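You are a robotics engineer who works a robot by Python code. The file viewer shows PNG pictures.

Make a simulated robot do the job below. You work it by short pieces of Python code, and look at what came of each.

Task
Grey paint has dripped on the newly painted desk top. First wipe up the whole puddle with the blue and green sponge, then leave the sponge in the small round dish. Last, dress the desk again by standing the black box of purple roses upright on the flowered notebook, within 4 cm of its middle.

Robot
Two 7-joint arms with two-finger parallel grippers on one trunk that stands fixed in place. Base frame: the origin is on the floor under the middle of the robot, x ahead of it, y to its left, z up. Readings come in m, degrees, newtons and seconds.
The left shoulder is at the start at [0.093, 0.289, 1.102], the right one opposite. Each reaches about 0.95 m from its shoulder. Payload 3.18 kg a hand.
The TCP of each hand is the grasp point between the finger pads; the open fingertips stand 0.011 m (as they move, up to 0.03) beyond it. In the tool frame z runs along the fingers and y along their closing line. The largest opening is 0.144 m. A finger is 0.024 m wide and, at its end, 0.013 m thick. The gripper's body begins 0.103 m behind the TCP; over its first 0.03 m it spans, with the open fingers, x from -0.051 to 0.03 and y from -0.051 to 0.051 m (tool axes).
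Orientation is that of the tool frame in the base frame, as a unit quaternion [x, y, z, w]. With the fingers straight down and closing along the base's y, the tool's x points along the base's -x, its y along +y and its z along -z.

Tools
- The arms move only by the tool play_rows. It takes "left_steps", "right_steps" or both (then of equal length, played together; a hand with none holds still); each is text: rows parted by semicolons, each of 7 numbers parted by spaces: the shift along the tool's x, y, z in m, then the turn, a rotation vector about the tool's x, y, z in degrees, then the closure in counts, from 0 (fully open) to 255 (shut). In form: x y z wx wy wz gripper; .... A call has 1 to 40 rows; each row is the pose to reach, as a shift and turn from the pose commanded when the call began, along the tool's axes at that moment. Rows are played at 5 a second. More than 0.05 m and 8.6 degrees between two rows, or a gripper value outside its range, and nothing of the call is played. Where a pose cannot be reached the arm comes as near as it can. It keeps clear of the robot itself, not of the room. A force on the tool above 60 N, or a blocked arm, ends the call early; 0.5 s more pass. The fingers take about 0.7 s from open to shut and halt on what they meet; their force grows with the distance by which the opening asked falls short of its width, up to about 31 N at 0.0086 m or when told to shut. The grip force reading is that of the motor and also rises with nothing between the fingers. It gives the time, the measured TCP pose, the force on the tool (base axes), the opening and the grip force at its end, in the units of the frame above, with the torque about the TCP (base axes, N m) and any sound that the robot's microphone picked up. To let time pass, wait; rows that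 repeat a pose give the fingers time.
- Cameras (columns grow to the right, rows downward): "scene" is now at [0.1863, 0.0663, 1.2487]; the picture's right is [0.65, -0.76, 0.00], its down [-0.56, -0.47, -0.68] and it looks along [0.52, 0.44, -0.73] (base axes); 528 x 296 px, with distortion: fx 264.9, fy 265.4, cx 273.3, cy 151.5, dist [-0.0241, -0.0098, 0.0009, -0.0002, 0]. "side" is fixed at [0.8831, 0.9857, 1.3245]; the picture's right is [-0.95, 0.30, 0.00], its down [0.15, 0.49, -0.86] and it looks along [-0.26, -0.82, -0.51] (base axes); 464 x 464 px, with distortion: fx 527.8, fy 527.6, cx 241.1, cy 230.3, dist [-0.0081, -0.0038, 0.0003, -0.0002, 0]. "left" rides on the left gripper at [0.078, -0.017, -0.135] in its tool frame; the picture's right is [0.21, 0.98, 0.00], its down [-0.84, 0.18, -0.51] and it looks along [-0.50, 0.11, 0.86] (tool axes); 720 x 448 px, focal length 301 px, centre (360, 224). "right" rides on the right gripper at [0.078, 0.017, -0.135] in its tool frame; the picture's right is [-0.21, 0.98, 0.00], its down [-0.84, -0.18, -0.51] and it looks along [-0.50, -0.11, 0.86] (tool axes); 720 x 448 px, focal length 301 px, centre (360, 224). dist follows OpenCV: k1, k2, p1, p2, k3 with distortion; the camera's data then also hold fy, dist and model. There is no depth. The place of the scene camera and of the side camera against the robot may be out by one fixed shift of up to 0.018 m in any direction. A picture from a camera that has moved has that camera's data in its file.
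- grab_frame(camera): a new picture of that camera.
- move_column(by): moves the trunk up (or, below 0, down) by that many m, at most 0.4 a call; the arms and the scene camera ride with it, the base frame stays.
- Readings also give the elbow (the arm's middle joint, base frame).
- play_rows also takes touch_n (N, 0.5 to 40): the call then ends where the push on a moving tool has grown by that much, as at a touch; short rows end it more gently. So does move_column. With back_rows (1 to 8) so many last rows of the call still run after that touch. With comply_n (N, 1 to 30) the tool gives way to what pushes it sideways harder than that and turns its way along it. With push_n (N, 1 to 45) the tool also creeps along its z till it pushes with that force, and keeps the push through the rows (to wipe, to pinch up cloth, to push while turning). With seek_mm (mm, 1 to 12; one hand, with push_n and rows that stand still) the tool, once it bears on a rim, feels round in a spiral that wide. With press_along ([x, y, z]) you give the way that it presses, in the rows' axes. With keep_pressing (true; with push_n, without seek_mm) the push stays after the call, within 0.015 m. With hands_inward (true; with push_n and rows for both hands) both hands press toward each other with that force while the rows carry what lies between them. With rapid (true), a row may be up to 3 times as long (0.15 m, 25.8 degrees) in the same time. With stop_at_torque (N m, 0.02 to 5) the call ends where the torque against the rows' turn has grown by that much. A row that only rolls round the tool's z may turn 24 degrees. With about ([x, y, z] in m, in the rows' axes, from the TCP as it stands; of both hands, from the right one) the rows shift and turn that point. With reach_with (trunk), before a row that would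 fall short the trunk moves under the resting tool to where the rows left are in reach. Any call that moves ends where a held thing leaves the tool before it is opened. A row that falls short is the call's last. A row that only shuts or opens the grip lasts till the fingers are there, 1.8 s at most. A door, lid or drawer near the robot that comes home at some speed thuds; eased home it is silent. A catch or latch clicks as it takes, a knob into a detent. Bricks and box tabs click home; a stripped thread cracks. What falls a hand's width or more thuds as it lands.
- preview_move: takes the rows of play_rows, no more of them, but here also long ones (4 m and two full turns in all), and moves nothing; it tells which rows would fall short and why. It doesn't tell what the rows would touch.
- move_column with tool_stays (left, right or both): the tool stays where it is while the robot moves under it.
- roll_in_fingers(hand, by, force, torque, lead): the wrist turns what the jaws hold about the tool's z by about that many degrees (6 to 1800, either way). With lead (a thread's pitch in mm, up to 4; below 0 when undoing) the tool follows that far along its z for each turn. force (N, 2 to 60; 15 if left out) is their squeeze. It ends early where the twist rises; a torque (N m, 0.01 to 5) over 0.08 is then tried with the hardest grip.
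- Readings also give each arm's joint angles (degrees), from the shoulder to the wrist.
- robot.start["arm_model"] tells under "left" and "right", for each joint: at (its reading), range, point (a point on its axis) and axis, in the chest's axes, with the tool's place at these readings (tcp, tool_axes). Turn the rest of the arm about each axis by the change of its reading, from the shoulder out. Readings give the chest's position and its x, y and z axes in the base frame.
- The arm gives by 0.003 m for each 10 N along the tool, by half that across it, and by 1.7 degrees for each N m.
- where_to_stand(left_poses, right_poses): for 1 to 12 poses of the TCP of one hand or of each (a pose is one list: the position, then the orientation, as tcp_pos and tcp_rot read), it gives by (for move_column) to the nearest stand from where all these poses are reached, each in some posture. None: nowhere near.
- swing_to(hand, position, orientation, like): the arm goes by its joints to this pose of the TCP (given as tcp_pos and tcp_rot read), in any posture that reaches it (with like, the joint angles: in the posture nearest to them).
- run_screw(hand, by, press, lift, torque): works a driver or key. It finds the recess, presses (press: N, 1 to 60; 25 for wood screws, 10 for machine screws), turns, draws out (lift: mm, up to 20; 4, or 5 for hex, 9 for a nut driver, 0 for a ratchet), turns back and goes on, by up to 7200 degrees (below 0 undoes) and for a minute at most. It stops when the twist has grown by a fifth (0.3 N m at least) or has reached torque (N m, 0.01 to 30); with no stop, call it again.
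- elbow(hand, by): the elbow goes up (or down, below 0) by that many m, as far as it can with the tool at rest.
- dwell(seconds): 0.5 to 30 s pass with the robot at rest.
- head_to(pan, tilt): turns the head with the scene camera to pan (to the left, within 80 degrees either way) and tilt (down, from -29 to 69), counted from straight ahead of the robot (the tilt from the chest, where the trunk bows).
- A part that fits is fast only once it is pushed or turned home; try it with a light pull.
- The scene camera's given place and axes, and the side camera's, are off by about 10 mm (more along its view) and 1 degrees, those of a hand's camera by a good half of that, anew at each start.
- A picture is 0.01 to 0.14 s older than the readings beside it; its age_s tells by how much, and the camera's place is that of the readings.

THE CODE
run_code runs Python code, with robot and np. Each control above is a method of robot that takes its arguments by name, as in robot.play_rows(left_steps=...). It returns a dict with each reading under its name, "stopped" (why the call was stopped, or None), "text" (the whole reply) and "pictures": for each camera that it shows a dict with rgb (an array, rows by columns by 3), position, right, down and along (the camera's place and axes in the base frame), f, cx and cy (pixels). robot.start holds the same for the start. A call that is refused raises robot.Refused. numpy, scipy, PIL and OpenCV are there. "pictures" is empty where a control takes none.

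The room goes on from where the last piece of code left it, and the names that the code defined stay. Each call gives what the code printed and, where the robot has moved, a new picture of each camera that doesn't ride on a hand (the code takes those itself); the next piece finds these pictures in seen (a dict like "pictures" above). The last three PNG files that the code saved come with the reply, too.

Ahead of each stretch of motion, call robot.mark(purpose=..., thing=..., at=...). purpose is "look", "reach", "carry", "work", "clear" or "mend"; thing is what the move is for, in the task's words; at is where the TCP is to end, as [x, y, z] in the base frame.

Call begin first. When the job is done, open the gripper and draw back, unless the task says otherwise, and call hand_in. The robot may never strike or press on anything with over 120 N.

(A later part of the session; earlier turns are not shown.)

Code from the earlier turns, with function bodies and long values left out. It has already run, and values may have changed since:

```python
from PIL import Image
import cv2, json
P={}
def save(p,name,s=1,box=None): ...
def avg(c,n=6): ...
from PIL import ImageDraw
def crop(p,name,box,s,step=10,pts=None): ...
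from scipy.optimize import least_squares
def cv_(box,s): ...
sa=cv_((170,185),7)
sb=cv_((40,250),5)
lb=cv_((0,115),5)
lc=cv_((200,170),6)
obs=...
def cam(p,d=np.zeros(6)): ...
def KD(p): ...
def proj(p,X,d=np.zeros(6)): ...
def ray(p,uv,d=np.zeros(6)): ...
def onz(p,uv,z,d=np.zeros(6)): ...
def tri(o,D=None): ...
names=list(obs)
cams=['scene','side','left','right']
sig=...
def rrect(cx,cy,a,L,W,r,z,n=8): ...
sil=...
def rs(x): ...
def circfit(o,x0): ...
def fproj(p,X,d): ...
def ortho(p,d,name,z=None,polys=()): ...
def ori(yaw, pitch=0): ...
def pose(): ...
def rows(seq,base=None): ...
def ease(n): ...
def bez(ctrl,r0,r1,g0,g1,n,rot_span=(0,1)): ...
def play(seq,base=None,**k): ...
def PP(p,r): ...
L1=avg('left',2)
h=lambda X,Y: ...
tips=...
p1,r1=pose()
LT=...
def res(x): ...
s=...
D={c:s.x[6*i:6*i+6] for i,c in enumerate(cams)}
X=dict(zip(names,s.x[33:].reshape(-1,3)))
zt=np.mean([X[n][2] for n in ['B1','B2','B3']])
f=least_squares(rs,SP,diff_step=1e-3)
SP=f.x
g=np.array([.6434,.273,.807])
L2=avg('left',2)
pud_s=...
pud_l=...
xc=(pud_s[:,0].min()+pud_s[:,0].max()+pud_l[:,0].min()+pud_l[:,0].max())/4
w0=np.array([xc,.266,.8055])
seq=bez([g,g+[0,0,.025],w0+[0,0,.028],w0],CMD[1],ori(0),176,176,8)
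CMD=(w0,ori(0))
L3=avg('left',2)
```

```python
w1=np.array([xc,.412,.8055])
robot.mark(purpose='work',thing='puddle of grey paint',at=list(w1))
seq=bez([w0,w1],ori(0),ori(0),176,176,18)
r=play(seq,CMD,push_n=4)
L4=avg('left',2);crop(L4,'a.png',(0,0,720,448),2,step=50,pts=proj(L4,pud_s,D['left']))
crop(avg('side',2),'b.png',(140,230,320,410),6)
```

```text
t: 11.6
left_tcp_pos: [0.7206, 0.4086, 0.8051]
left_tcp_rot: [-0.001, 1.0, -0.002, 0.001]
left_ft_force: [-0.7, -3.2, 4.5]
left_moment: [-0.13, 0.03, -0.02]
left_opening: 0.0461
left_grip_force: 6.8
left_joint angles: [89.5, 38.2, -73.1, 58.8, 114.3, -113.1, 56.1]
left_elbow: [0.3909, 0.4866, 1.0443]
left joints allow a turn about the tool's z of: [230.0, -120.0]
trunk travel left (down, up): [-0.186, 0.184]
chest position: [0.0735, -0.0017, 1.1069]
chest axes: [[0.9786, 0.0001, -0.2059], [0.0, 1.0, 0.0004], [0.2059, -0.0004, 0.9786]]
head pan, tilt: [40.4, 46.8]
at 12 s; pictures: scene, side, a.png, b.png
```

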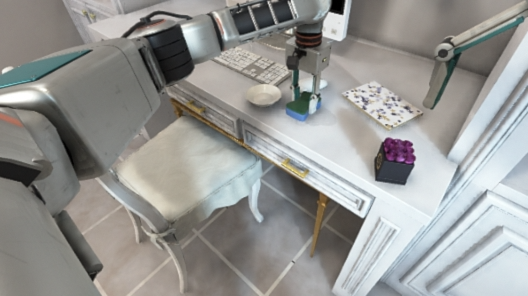

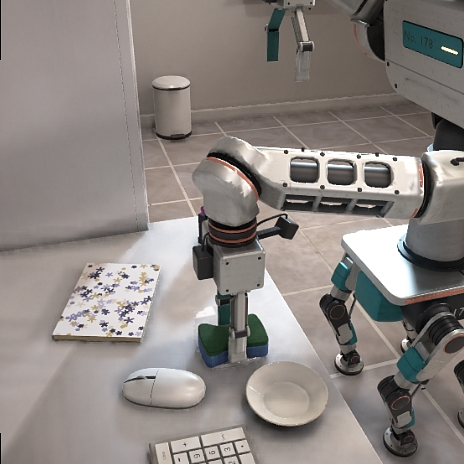

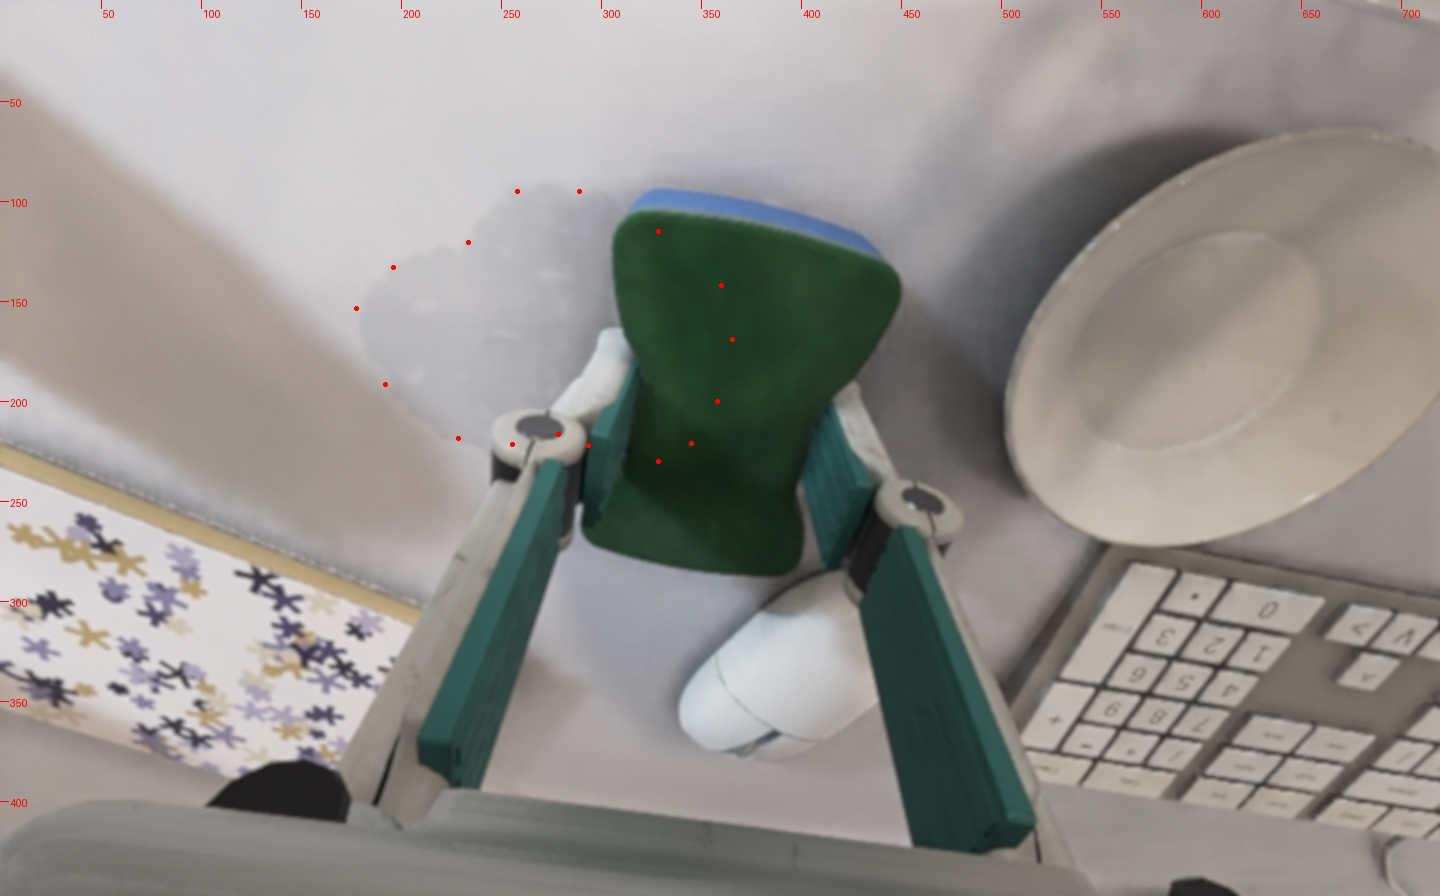

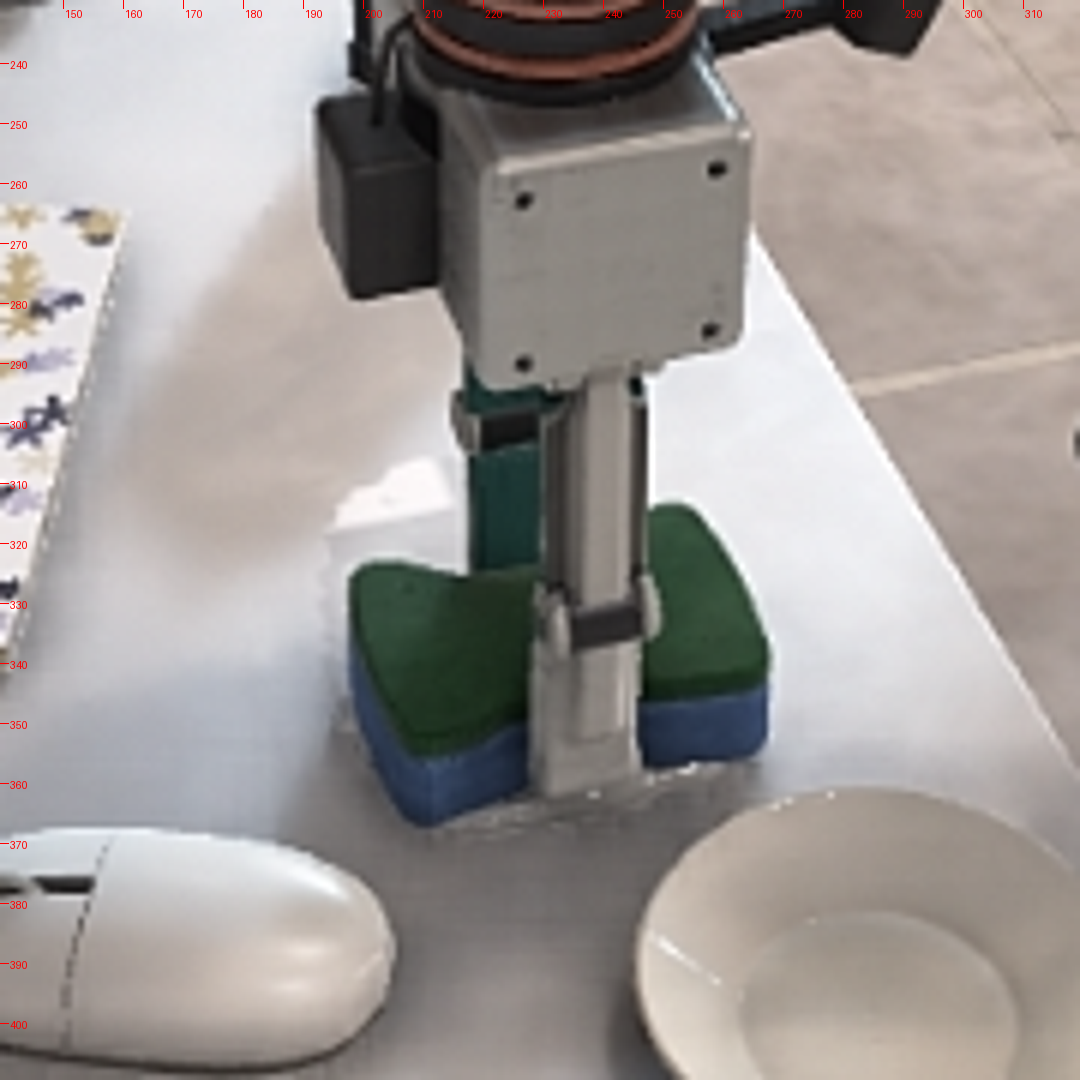

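```python
def ortho2(p,d,name,lo=None,hi=None,box=(.83,.63,.52,.22),res=.00025,polys=(),z=None):
    xs=np.arange(box[0],box[1],-res);ys=np.arange(box[2],box[3],-res)
    G=np.stack(np.meshgrid(xs,ys,indexing='ij'),-1);g_=np.c_[G.reshape(-1,2),np.full(G.shape[0]*G.shape[1],zt if z is None else z)]
    m=fproj(p,g_,d).reshape(G.shape).astype(np.float32);a=cv2.remap(p['rgb'].astype(np.float32),m[...,0],m[...,1],cv2.INTER_CUBIC)
    if lo is not None:a=(a-lo)/(hi-lo)*255
    im=Image.fromarray(np.clip(a,0,255).astype(np.uint8));dr=ImageDraw.Draw(im)
    for x in np.arange(np.ceil(box[1]/.02)*.02,box[0],.02):
        v=(xs[0]-x)/res;dr.text((2,v-5),'%.2f'%x,fill='red')
        for y in np.arange(np.ceil(box[3]/.02)*.02,box[2],.02):
            u=(ys[0]-y)/res;dr.point([(u,v),(u+1,v),(u,v+1),(u+1,v+1)],fill='red');dr.text((u-10,2),'%.2f'%y,fill='red')
    for q in polys: dr.line([((ys[0]-a[1])/res,(xs[0]-a[0])/res) for a in list(q)+[q[0]]],fill='blue')
    im.save(name)
s4=avg('side',8);L4=avg('left',6)
ortho2(s4,D['side'],'a.png',70,235);ortho2(L4,D['left'],'b.png',90,220);ortho2(avg('scene',6),D['scene'],'c.png',110,235)
```

```text
at 12 s; pictures: a.png, b.png, c.png
```

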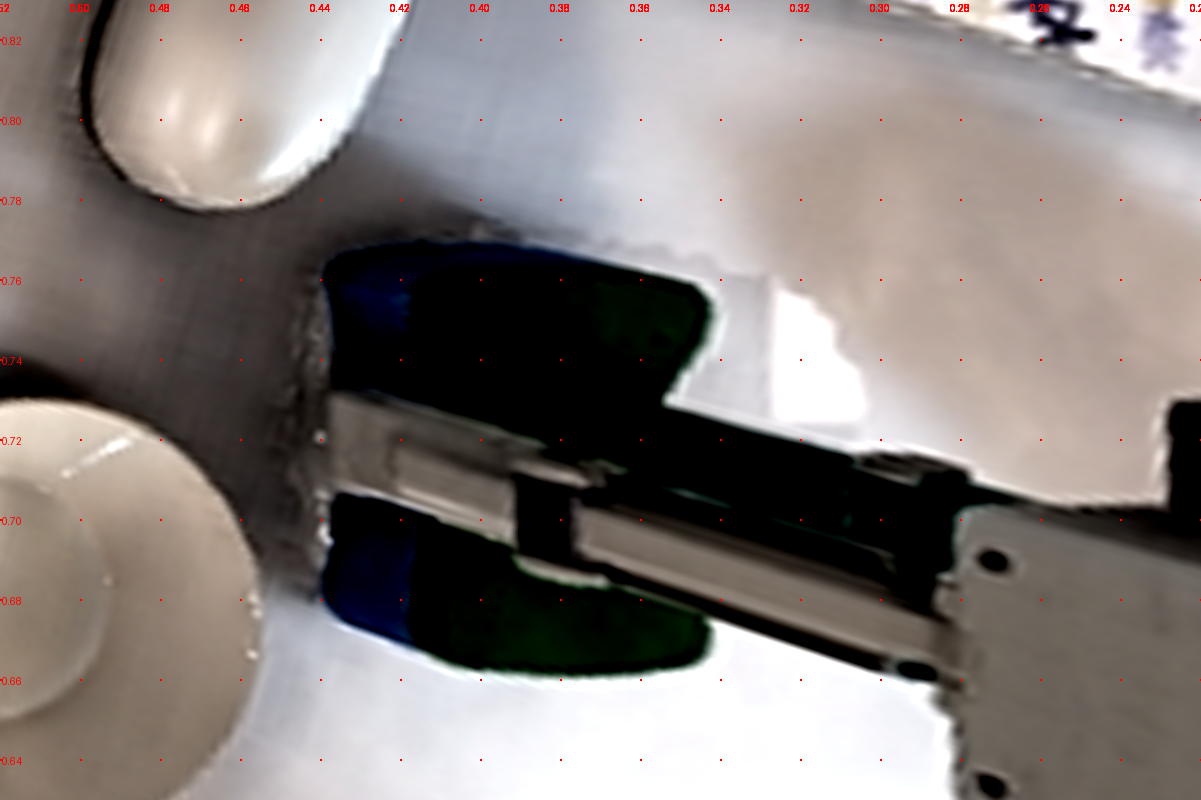

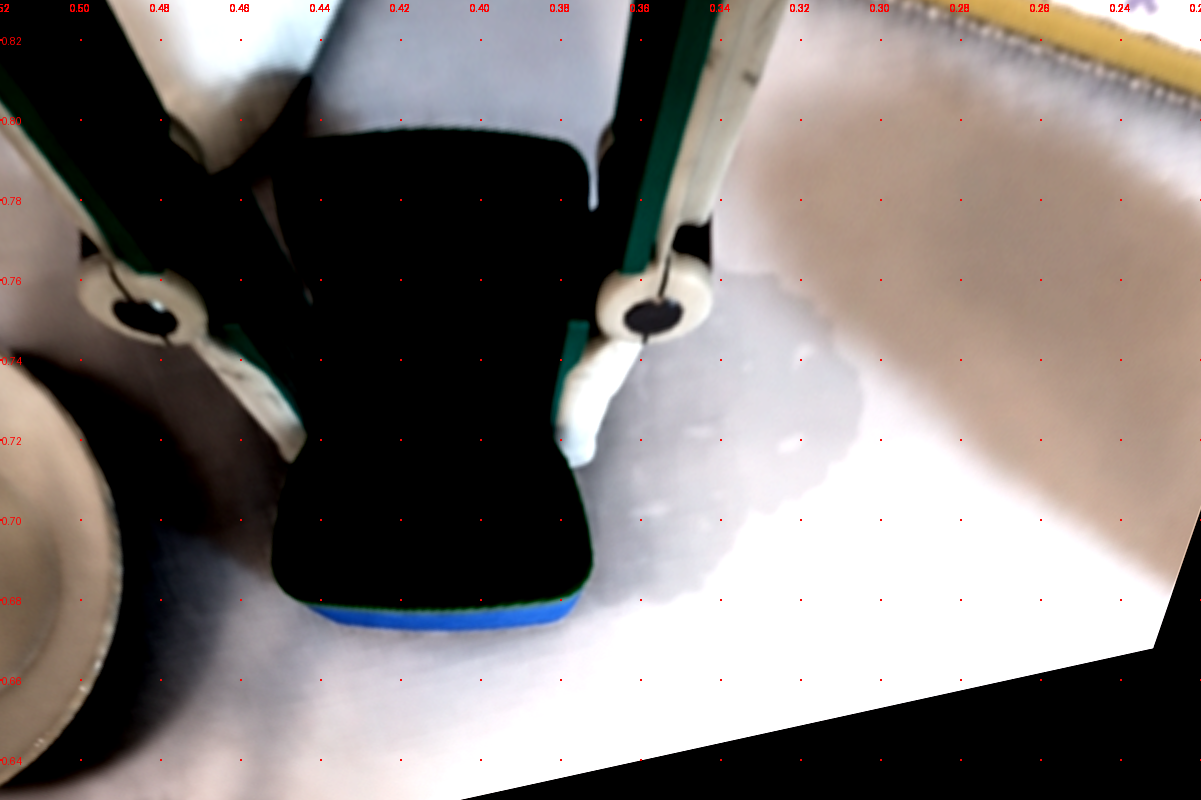

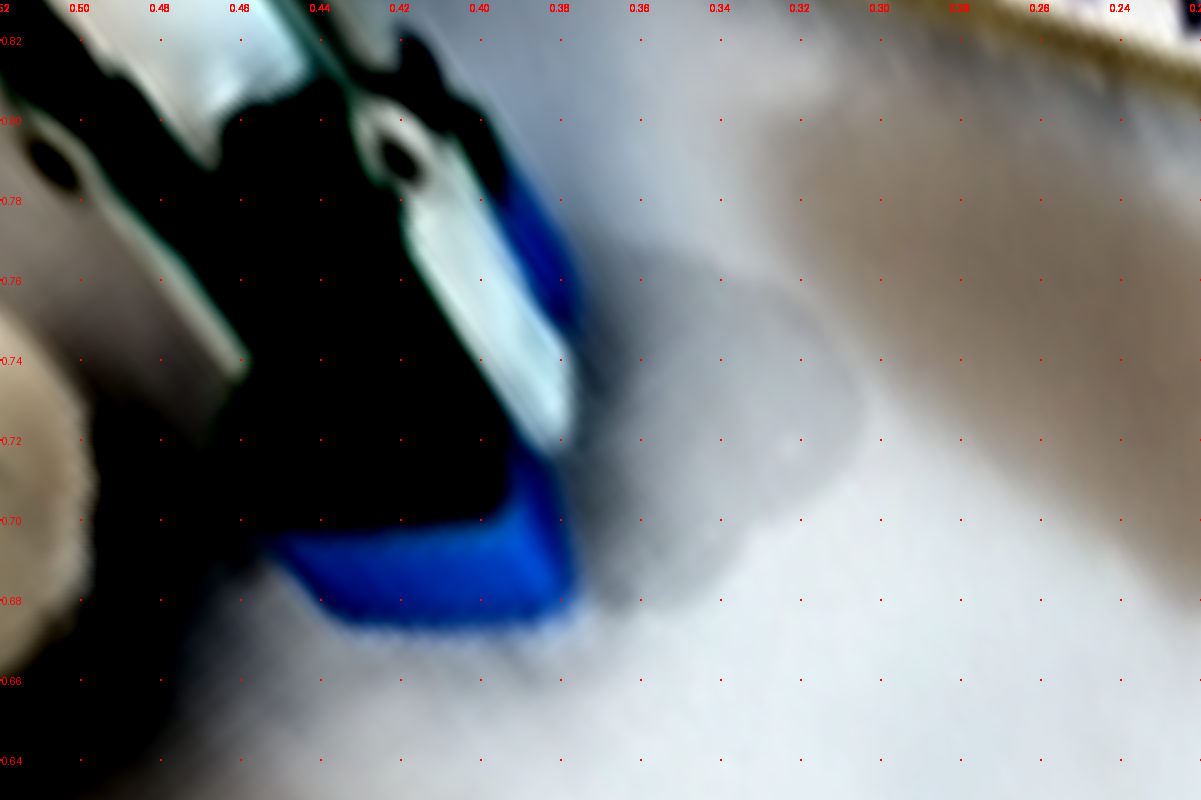

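```python
P['L4']=L4;D['L4']=D['left'];P['L3']=L3;D['L3']=D['left']
rim=circfit({'side':[sb(*q) for q in [(1029,705),(1080,605),(1220,556),(1350,595),(1440,720),(1390,830),(1250,880),(1100,828)]],'left':[lc(*q) for q in [(661,470),(720,605),(885,666),(1040,600),(1095,480),(1040,370),(720,362)]],'L4':[h(*q) for q in [(1005,420),(1040,507),(1150,546),(1310,503),(1050,295),(1185,177),(1340,128)]]},[.68,.52,.79,.06]);print(rim)
flo=circfit({'side':[sb(*q) for q in [(1117,745),(1160,680),(1230,660),(1310,690),(1349,755),(1310,820),(1240,842),(1160,818)]],'left':[lc(*q) for q in [(764,450),(800,378),(880,355),(965,383),(1002,455),(965,530),(885,553),(795,522)]],'L4':[h(*q) for q in [(1150,448),(1085,415),(1245,232),(1320,300),(1270,400)]]},[.68,.52,.77,.03]);print(flo)
print('mouse',onz(L3,[h(*q) for q in [(1018,722),(1080,680),(1130,648),(1180,630),(1230,626)]],zt+.003,D['left']))
```

```text
(array([0.6838, 0.5301, 0.7903, 0.0539]), np.float64(0.002751437257780022))
(array([0.6826, 0.5304, 0.7746, 0.0307]), np.float64(0.002361715858848621))
mouse [[0.8496 0.4221 0.7698]
 [0.8192 0.4343 0.7698]
 [0.798  0.4437 0.7698]
 [0.7849 0.4569 0.7698]
 [0.7789 0.4741 0.7698]]
at 12 s; pictures: none, as the robot has not moved
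```

```python
c0=np.array([xc,.412,.804]);a0=np.array([.722,.431,.805])
robot.mark(purpose='work',thing='puddle of grey paint',at=[.728,.272,.805])
seq=[(c0+[0,-.001,.010],ori(0),176),(c0+[0,.008,.015],ori(0),176),(a0+[0,0,.010],ori(0),176),(a0,ori(0),176)]
r=play(seq,(c0,ori(0)))
path=[[.722,.431],[.724,.429],[.728,.423],[.732,.416],[.735,.408]]+[[.735,y] for y in np.arange(.40,.33,-.008)]+[[x,y] for x,y in zip(np.linspace(.734,.724,8),np.linspace(.328,.272,8))]
r=play([([x,y,.805],ori(0),176) for x,y in path],(a0,ori(0)),push_n=5)
s5=avg('side',8);L5=avg('left',6)
ortho2(s5,D['side'],'a.png',90,245);ortho2(L5,D['left'],'b.png',110,235);crop(L5,'c.png',(0,0,720,448),2,step=50)
```

```text
t: 13.1
left_tcp_pos: [0.7233, 0.4311, 0.8065]
left_tcp_rot: [-0.001, 1.0, 0.001, 0.001]
left_ft_force: [-0.6, -0.5, 2.8]
left_moment: [-0.02, -0.01, 0.0]
left_opening: 0.0461
left_grip_force: 7.2
left_joint angles: [89.6, 38.7, -72.3, 56.4, 113.8, -113.5, 53.3]
left_elbow: [0.3925, 0.4939, 1.0481]
left joints allow a turn about the tool's z of: [230.0, -120.0]
trunk travel left (down, up): [-0.186, 0.184]
chest position: [0.0734, -0.0015, 1.107]
chest axes: [[0.9786, 0.0001, -0.2056], [0.0, 1.0, 0.0002], [0.2056, -0.0002, 0.9786]]
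head pan, tilt: [40.4, 46.8]
t: 18.3
left_tcp_pos: [0.7241, 0.2736, 0.804]
left_tcp_rot: [-0.002, 1.0, 0.003, 0.003]
left_ft_force: [0.3, 1.9, 3.6]
left_moment: [0.08, 0.0, -0.03]
left_opening: 0.0461
left_grip_force: 7.1
left_joint angles: [90.6, 27.2, -75.6, 61.7, 113.9, -114.0, 70.6]
left_elbow: [0.4254, 0.4278, 1.0437]
left joints allow a turn about the tool's z of: [250.0, -110.0]
trunk travel left (down, up): [-0.186, 0.184]
chest position: [0.0735, -0.0012, 1.1069]
chest axes: [[0.9786, 0.0, -0.2059], [0.0, 1.0, -0.0001], [0.2059, 0.0001, 0.9786]]
head pan, tilt: [40.4, 46.8]
at 18 s; pictures: scene, side, a.png, b.png, c.png
```

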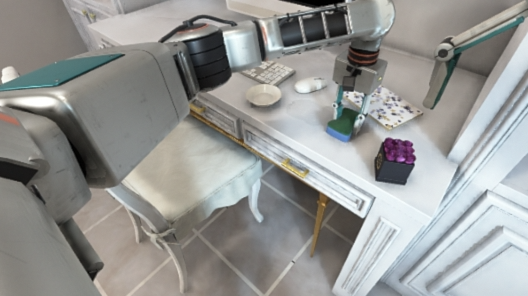

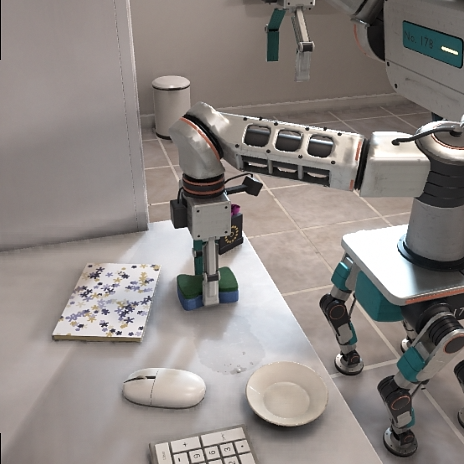

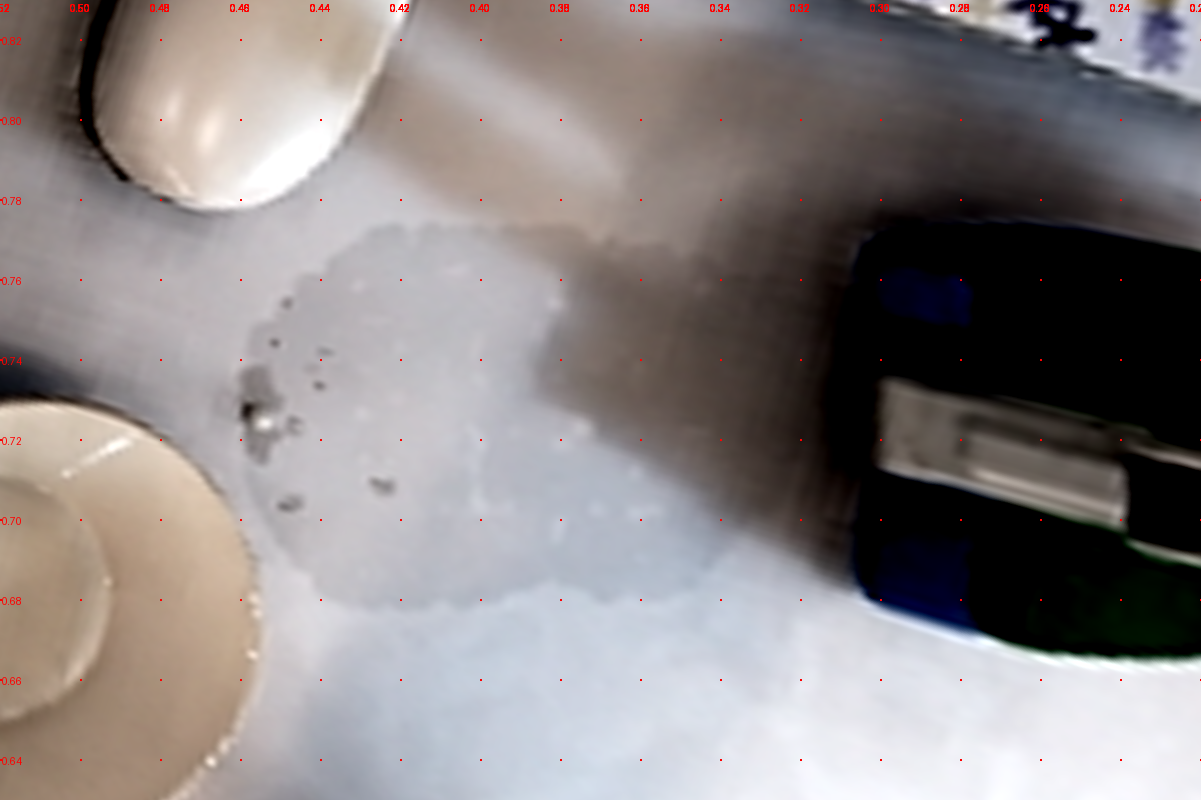

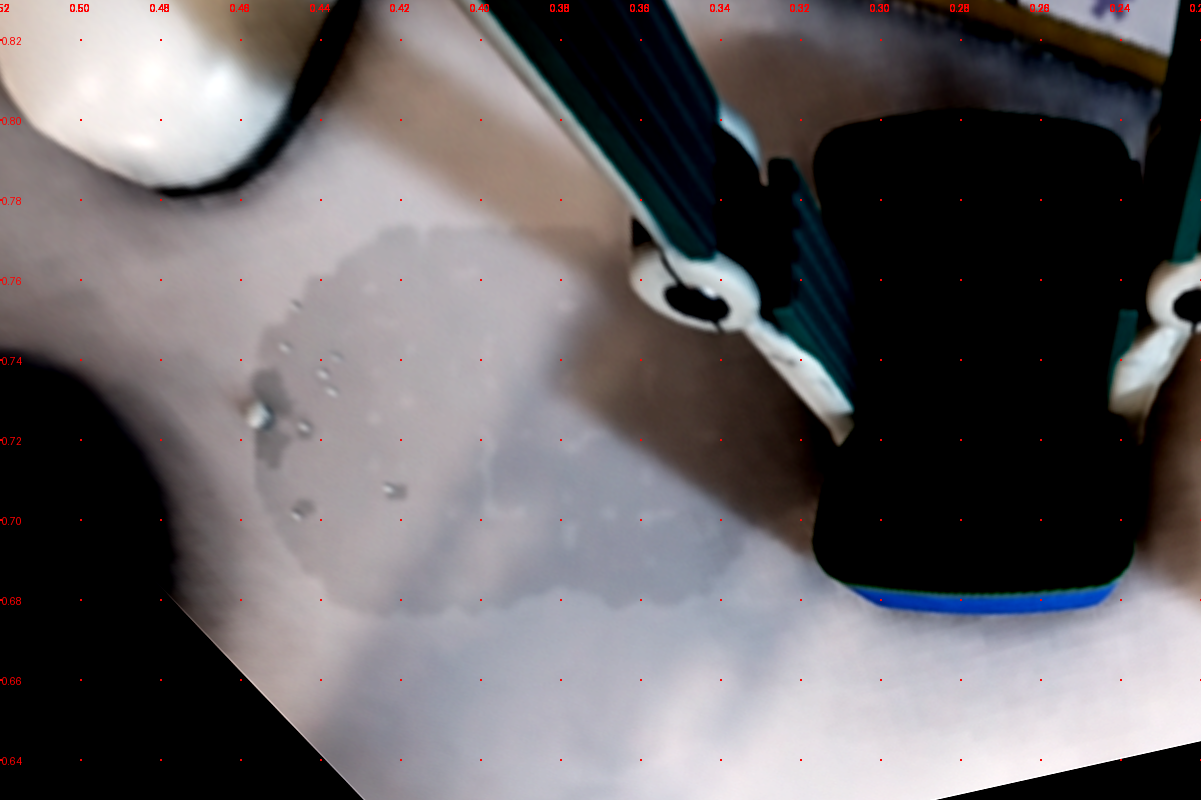

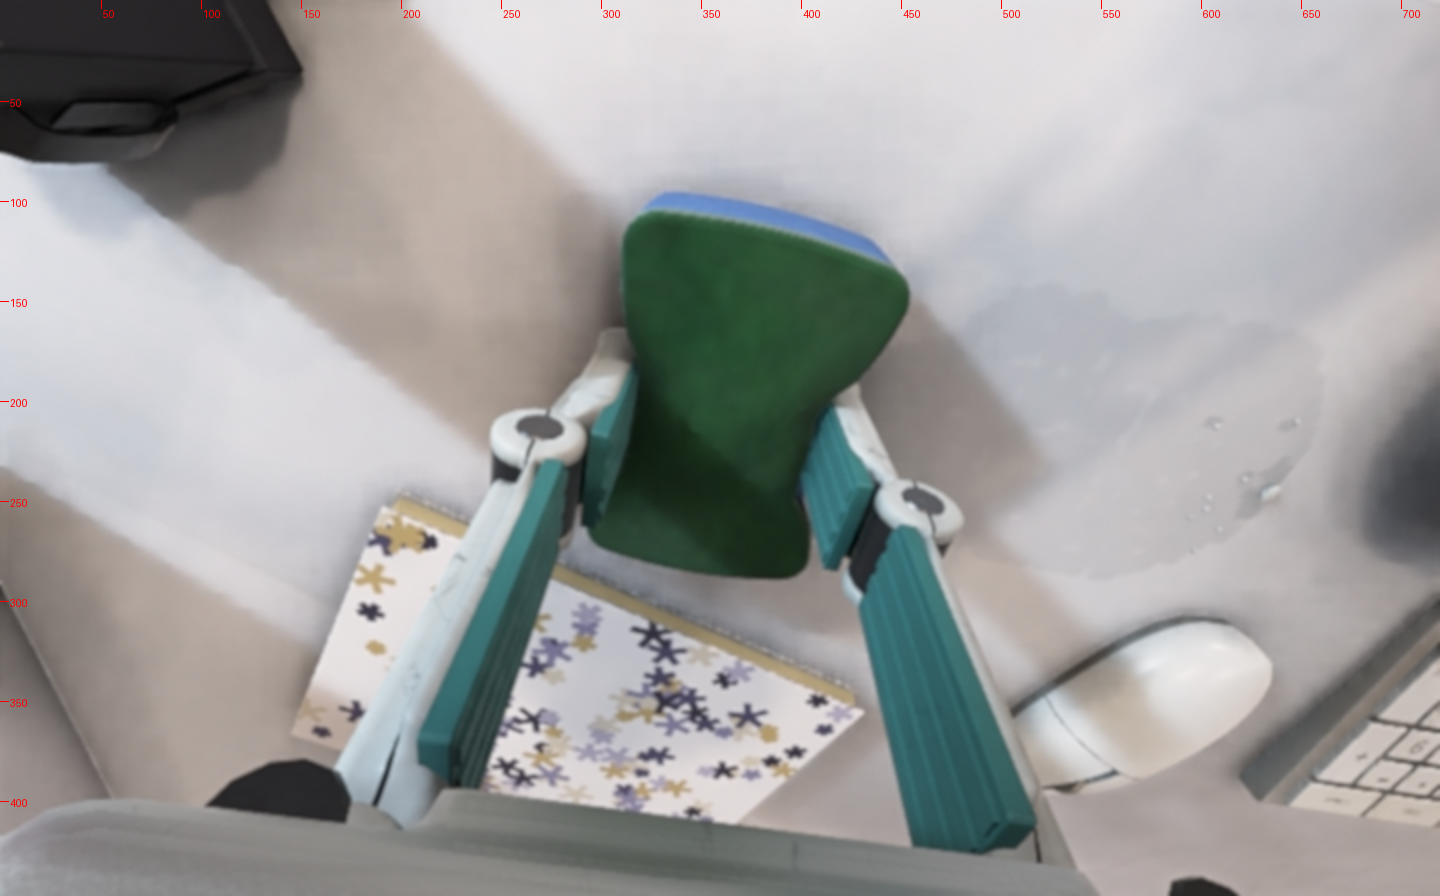

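```python
def prof(p,d,y0,y1,xs):
    out=[]
    for x in xs:
        g_=np.array([[x,y,zt] for y in np.linspace(y0,y1,12)]);m=fproj(p,g_,d).astype(np.float32)
        out.append(cv2.remap(p['rgb'].astype(np.float32).mean(2),m[None,:,0],m[None,:,1],cv2.INTER_LINEAR).mean())
    return np.round(out,1)
xx=np.arange(.666,.71,.003);print(xx)
for nm,p in [('L3',L3),('L4',L4),('L5',L5)]:print(nm,prof(p,D['left'],.352,.362,xx))
mouse=np.array([[.8496,.4221],[.8192,.4343],[.808,.4375],[.798,.4437],[.790,.450],[.7849,.4569],[.7805,.466],[.7789,.4741],[.781,.486],[.79,.497]]);dish=np.array([.6833,.5302])
drops=np.array([[.726,.458],[.737,.455],[.714,.454],[.702,.447],[.743,.449],[.754,.447],[.707,.422]])
def sdbox(q,a,b,r=0):
    d=np.abs(q)-[a-r,b-r];return np.linalg.norm(np.maximum(d,0),axis=1)+np.minimum(d.max(1),0)-r
def ev(x,y,yaw):
    a=np.radians(yaw);M=np.array([[np.cos(a),-np.sin(a)],[np.sin(a),np.cos(a)]])
    f=lambda q:np.minimum(sdbox((q-[x,y])@M,.0475,.032,.008),sdbox((q-[x,y])@M,.012,.037))
    q=(drops-[x,y])@M;cov=np.minimum(.0465-np.abs(q[:,0]),np.interp(np.abs(q[:,0]),[.012,.035],[.024,.031])-np.abs(q[:,1]))
    return f(dish[None])[0]-.054,f(mouse).min(),cov
for yaw in [-30,-15,0,10,20,30,45,60,75,90]:
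    best=None
    for x in np.arange(.69,.76,.001):
        for y in np.arange(.40,.46,.001):
            a,b,c=ev(x,y,yaw)
            if min(a,b)>.007 and (best is None or c[:3].min()>best[0]):best=(c[:3].min(),x,y,c)
    print(yaw,np.round(best[1:3],3),best[3])
```

```text
[0.666 0.669 0.672 0.675 0.678 0.681 0.684 0.687 0.69  0.693 0.696 0.699 0.702 0.705 0.708]
L3 [199.3 198.6 197.6 197.2 191.5 173.8 172.4 171.6 172.8 168.3 205.6 211.2 198.  188.3 180.5]
L4 [228.3 226.6 225.7 226.  222.4 207.  199.1 195.6 194.9 191.4 191.  193.2 200.3 194.2 193.8]
L5 [199.3 197.9 197.  196.5 194.6 186.8 184.8 184.7 185.  184.  184.  185.6 188.2 184.8 184.2]
-30 [0.745 0.429] [0.0142 0.0079 0.0072 0.0003 0.0077 0.0039 0.0042]
-15 [0.732 0.429] [-0.0021 -0.0024  0.0081  0.0129  0.0018  0.0023  0.0139]
0 [0.695 0.432] [ 0.0038  0.0045  0.0041  0.009  -0.0015 -0.0125  0.014 ]
10 [0.701 0.433] [ 0.0089  0.0072  0.0069  0.0104  0.0024 -0.0081  0.0121]
20 [0.706 0.434] [ 0.0129  0.0102  0.0087  0.0104  0.0066 -0.0031  0.0124]
30 [0.708 0.433] [ 0.0162  0.0104  0.0099  0.0089  0.0082 -0.0003  0.015 ]
45 [0.712 0.428] [0.0154 0.0097 0.0094 0.0035 0.0097 0.0034 0.0233]
60 [0.718 0.423] [ 0.0122  0.0093  0.0089 -0.0016  0.0115  0.0077  0.015 ]
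75 [0.724 0.422] [ 0.0112  0.0113  0.011  -0.0018  0.0155  0.0076  0.0076]
90 [0.729 0.425] [0.0135 0.0165 0.0142 0.     0.0137 0.002  0.002 ]
at 18 s; pictures: none, as the robot has not moved
```

```python
path=[]
yy=list(np.arange(.280,.401,.009))+[.404,.410,.415,.419,.423,.426,.429,.431]
for y in yy: path.append([np.interp(y,[.272,.33,.40,.431],[.724,.714,.709,.709]),y,np.interp(y,[.31,.405],[0,35])])
path+=[[.711,.431,35],[.713,.430,35],[.715,.428,35],[.717,.425,34],[.720,.421,32],[.723,.415,28],[.727,.407,22],[.730,.398,16],[.732,.388,10],[.732,.378,5],[.731,.368,1],[.730,.360,0]]
cl=np.array([ev(*q)[:2] for q in path]);print(len(path),cl.min(0))
b0=(np.array([.724,.272,.803]),ori(0))
seq=[([x,y,.803],ori(a),176) for x,y,a in path]
pv=robot.preview_move(left_steps=rows(seq,b0))['text'];print(pv)
if cl.min()>.006 and 'every row' in pv:
    robot.mark(purpose='work',thing='puddle of grey paint',at=[.73,.36,.804])
    r=play(seq,b0,push_n=5.5)
    s6=avg('side',8);L6=avg('left',6)
    ortho2(s6,D['side'],'a.png',70,245);ortho2(L6,D['left'],'b.png',90,235);crop(L6,'c.png',(0,0,720,448),2,step=50)
```

```text
34 [0.0096 0.0249]
every row is in reach
t: 25.6
left_tcp_pos: [0.7311, 0.3609, 0.8036]
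left_tcp_rot: [-0.003, 1.0, 0.005, 0.0]
left_ft_force: [0.2, 3.4, 5.2]
left_moment: [0.11, -0.01, 0.03]
left_opening: 0.0461
left_grip_force: 6.6
left_joint angles: [89.6, 32.9, -72.7, 57.6, 112.9, -114.2, 60.7]
left_elbow: [0.4098, 0.4617, 1.0411]
left joints allow a turn about the tool's z of: [230.0, -120.0]
trunk travel left (down, up): [-0.186, 0.184]
chest position: [0.0734, -0.0012, 1.1069]
chest axes: [[0.9786, 0.0, -0.2059], [0.0, 1.0, -0.0001], [0.2059, 0.0001, 0.9786]]
head pan, tilt: [40.4, 46.8]
at 26 s; pictures: scene, side, a.png, b.png, c.png
```

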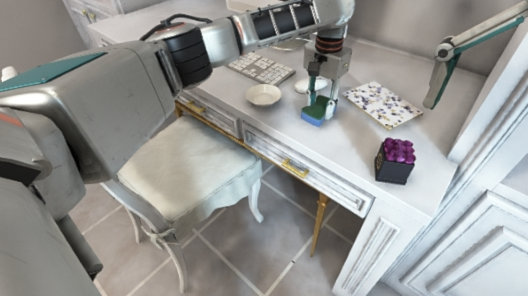

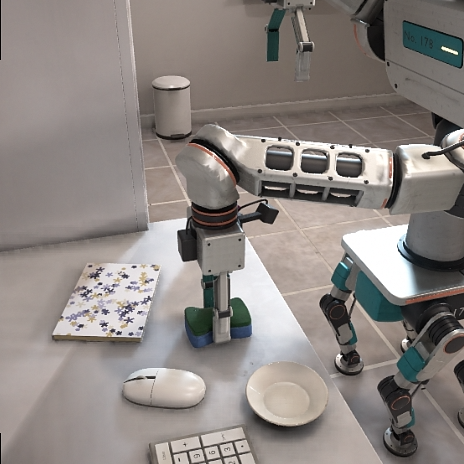

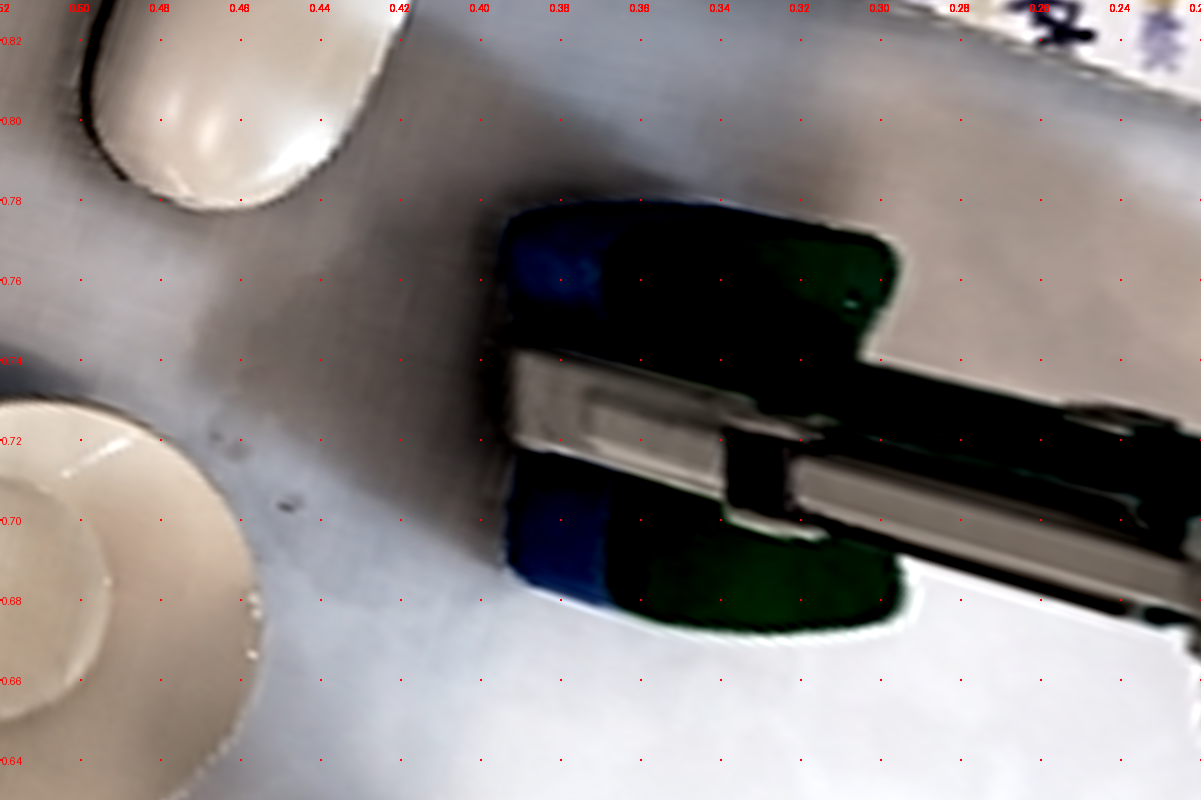

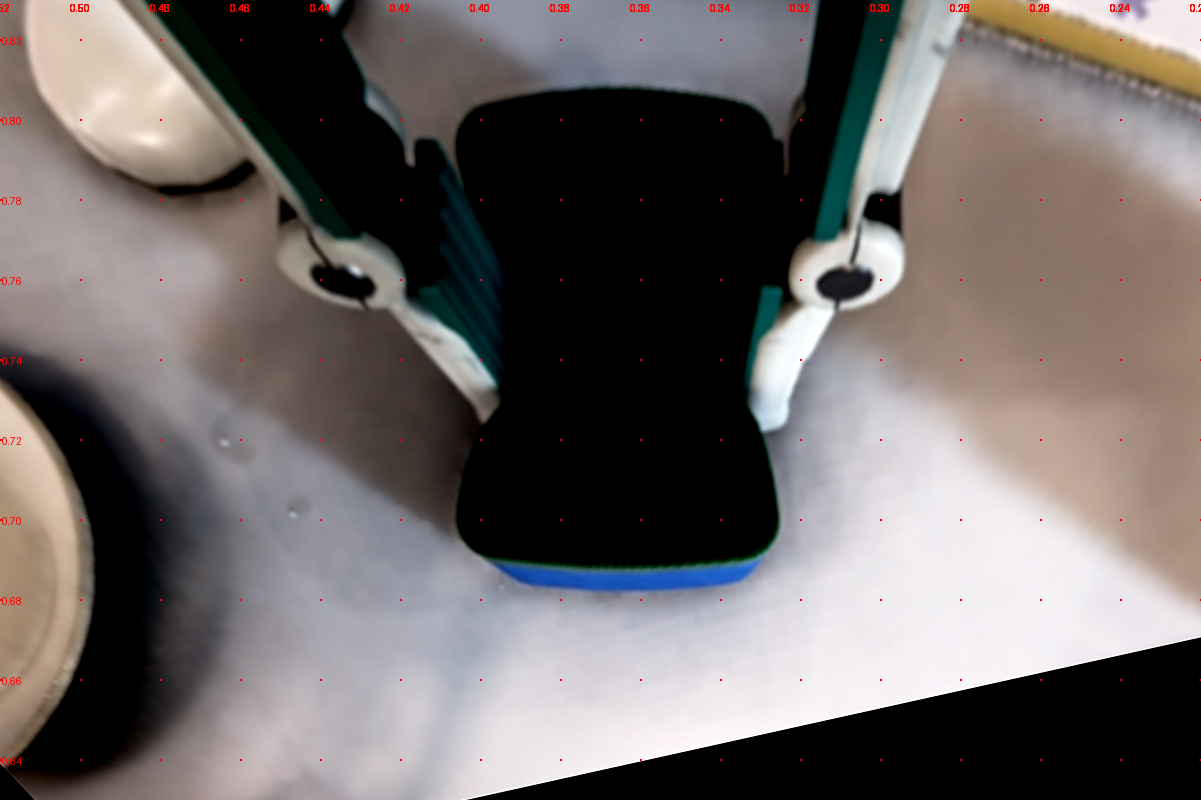

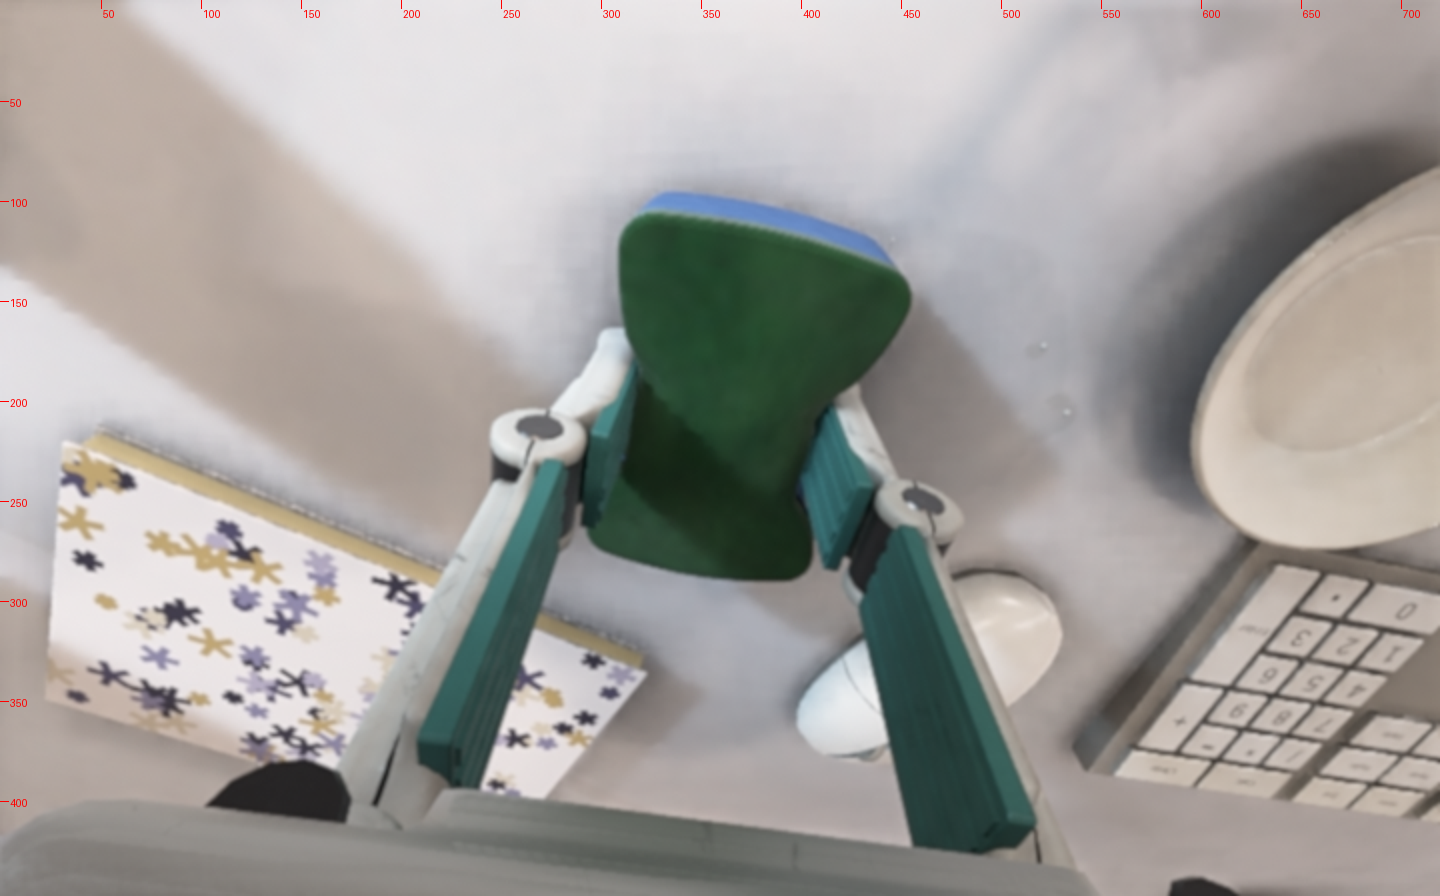

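```python
from scipy.interpolate import PchipInterpolator
key=np.array([[0,.730,.360,0],[3,.732,.325,0],[6,.724,.298,0],[8,.712,.302,0],[11,.704,.338,3],[15,.692,.388,12],[18,.682,.418,19],[20,.682,.429,20],[22,.690,.4335,20],[26,.708,.440,20],[29,.721,.442,20],[31,.728,.434,18],[33,.733,.418,12],[36,.734,.390,4],[37,.734,.385,3]])
path=PchipInterpolator(key[:,0],key[:,1:])(np.arange(1,38))
cl=np.array([ev(*q)[:2] for q in path]);print(len(path),cl.min(0))
b0=(np.array([.730,.360,.802]),ori(0))
seq=[([x,y,.802],ori(a),176) for x,y,a in path]
pv=robot.preview_move(left_steps=rows(seq,b0))['text'];print(pv)
if cl.min()>.006 and 'every row' in pv:
    robot.mark(purpose='work',thing='puddle of grey paint',at=[.734,.385,.804])
    r=play(seq,b0,push_n=5.5)
    s7=avg('side',8);L7=avg('left',6)
    ortho2(s7,D['side'],'a.png',70,245);ortho2(L7,D['left'],'b.png',90,235);crop(L7,'c.png',(0,0,720,448),2,step=50)
```

```text
37 [0.0018 0.0105]
every row is in reach
at 26 s; pictures: scene, side
```

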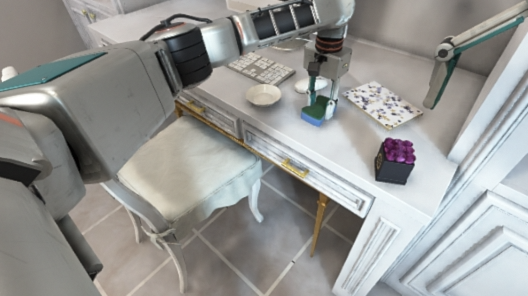

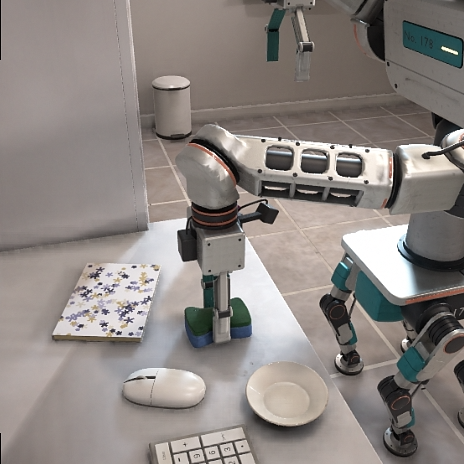

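```python
key[8]=[22,.690,.4325,20];key[9]=[26,.708,.435,20];key[10]=[29,.721,.438,20];key[11]=[31,.728,.432,18]
path=PchipInterpolator(key[:,0],key[:,1:])(np.arange(1,38))
cl=np.array([ev(*q)[:2] for q in path]);print(len(path),cl.min(0))
seq=[([x,y,.802],ori(a),176) for x,y,a in path]
if cl.min()>.006:
    robot.mark(purpose='work',thing='puddle of grey paint',at=[.734,.385,.804])
    r=play(seq,b0,push_n=5.5)
    s7=avg('side',8);L7=avg('left',6)
    ortho2(s7,D['side'],'a.png',70,245);ortho2(L7,D['left'],'b.png',90,235);crop(L7,'c.png',(0,0,720,448),2,step=50)
```

```text
37 [0.0048 0.0108]
at 26 s; pictures: none, as the robot has not moved
```

```python
for q in path:
    while ev(*q)[0]<.007:q[1]-=.0002
print(path[17:33])
seq=[([x,y,.802],ori(a),176) for x,y,a in path]
robot.mark(purpose='work',thing='puddle of grey paint',at=[.734,.385,.804])
r=play(seq,b0,push_n=5.5)
s7=avg('side',8);L7=avg('left',6)
ortho2(s7,D['side'],'a.png',70,245);ortho2(L7,D['left'],'b.png',90,235);crop(L7,'c.png',(0,0,720,448),2,step=50)
```

```text
[[ 0.682   0.418  19.    ]
 [ 0.682   0.4246 19.6974]
 [ 0.682   0.429  20.    ]
 [ 0.6849  0.4302 20.    ]
 [ 0.69    0.4305 20.    ]
 [ 0.6944  0.4311 20.    ]
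 [ 0.6989  0.4318 20.    ]
 [ 0.7035  0.4332 20.    ]
 [ 0.708   0.4348 20.    ]
 [ 0.7125  0.4361 20.    ]
 [ 0.7169  0.4374 20.    ]
 [ 0.721   0.438  20.    ]
 [ 0.7247  0.436  19.375 ]
 [ 0.728   0.432  18.    ]
 [ 0.7311  0.4259 15.3337]
 [ 0.733   0.418  12.    ]]
t: 33.5
left_tcp_pos: [0.7338, 0.3868, 0.8014]
left_tcp_rot: [-0.028, 1.0, 0.006, 0.002]
left_ft_force: [-0.8, 3.6, 6.1]
left_moment: [0.11, -0.06, 0.01]
left_opening: 0.0461
left_grip_force: 6.8
left_joint angles: [89.3, 33.7, -71.6, 55.0, 111.9, -114.0, 60.0]
left_elbow: [0.406, 0.4664, 1.0451]
left joints allow a turn about the tool's z of: [230.0, -120.0]
trunk travel left (down, up): [-0.186, 0.184]
chest position: [0.0733, -0.0012, 1.107]
chest axes: [[0.9786, 0.0, -0.2056], [0.0, 1.0, -0.0001], [0.2056, 0.0001, 0.9786]]
head pan, tilt: [40.4, 46.8]
at 33 s; pictures: scene, side, a.png, b.png, c.png
```

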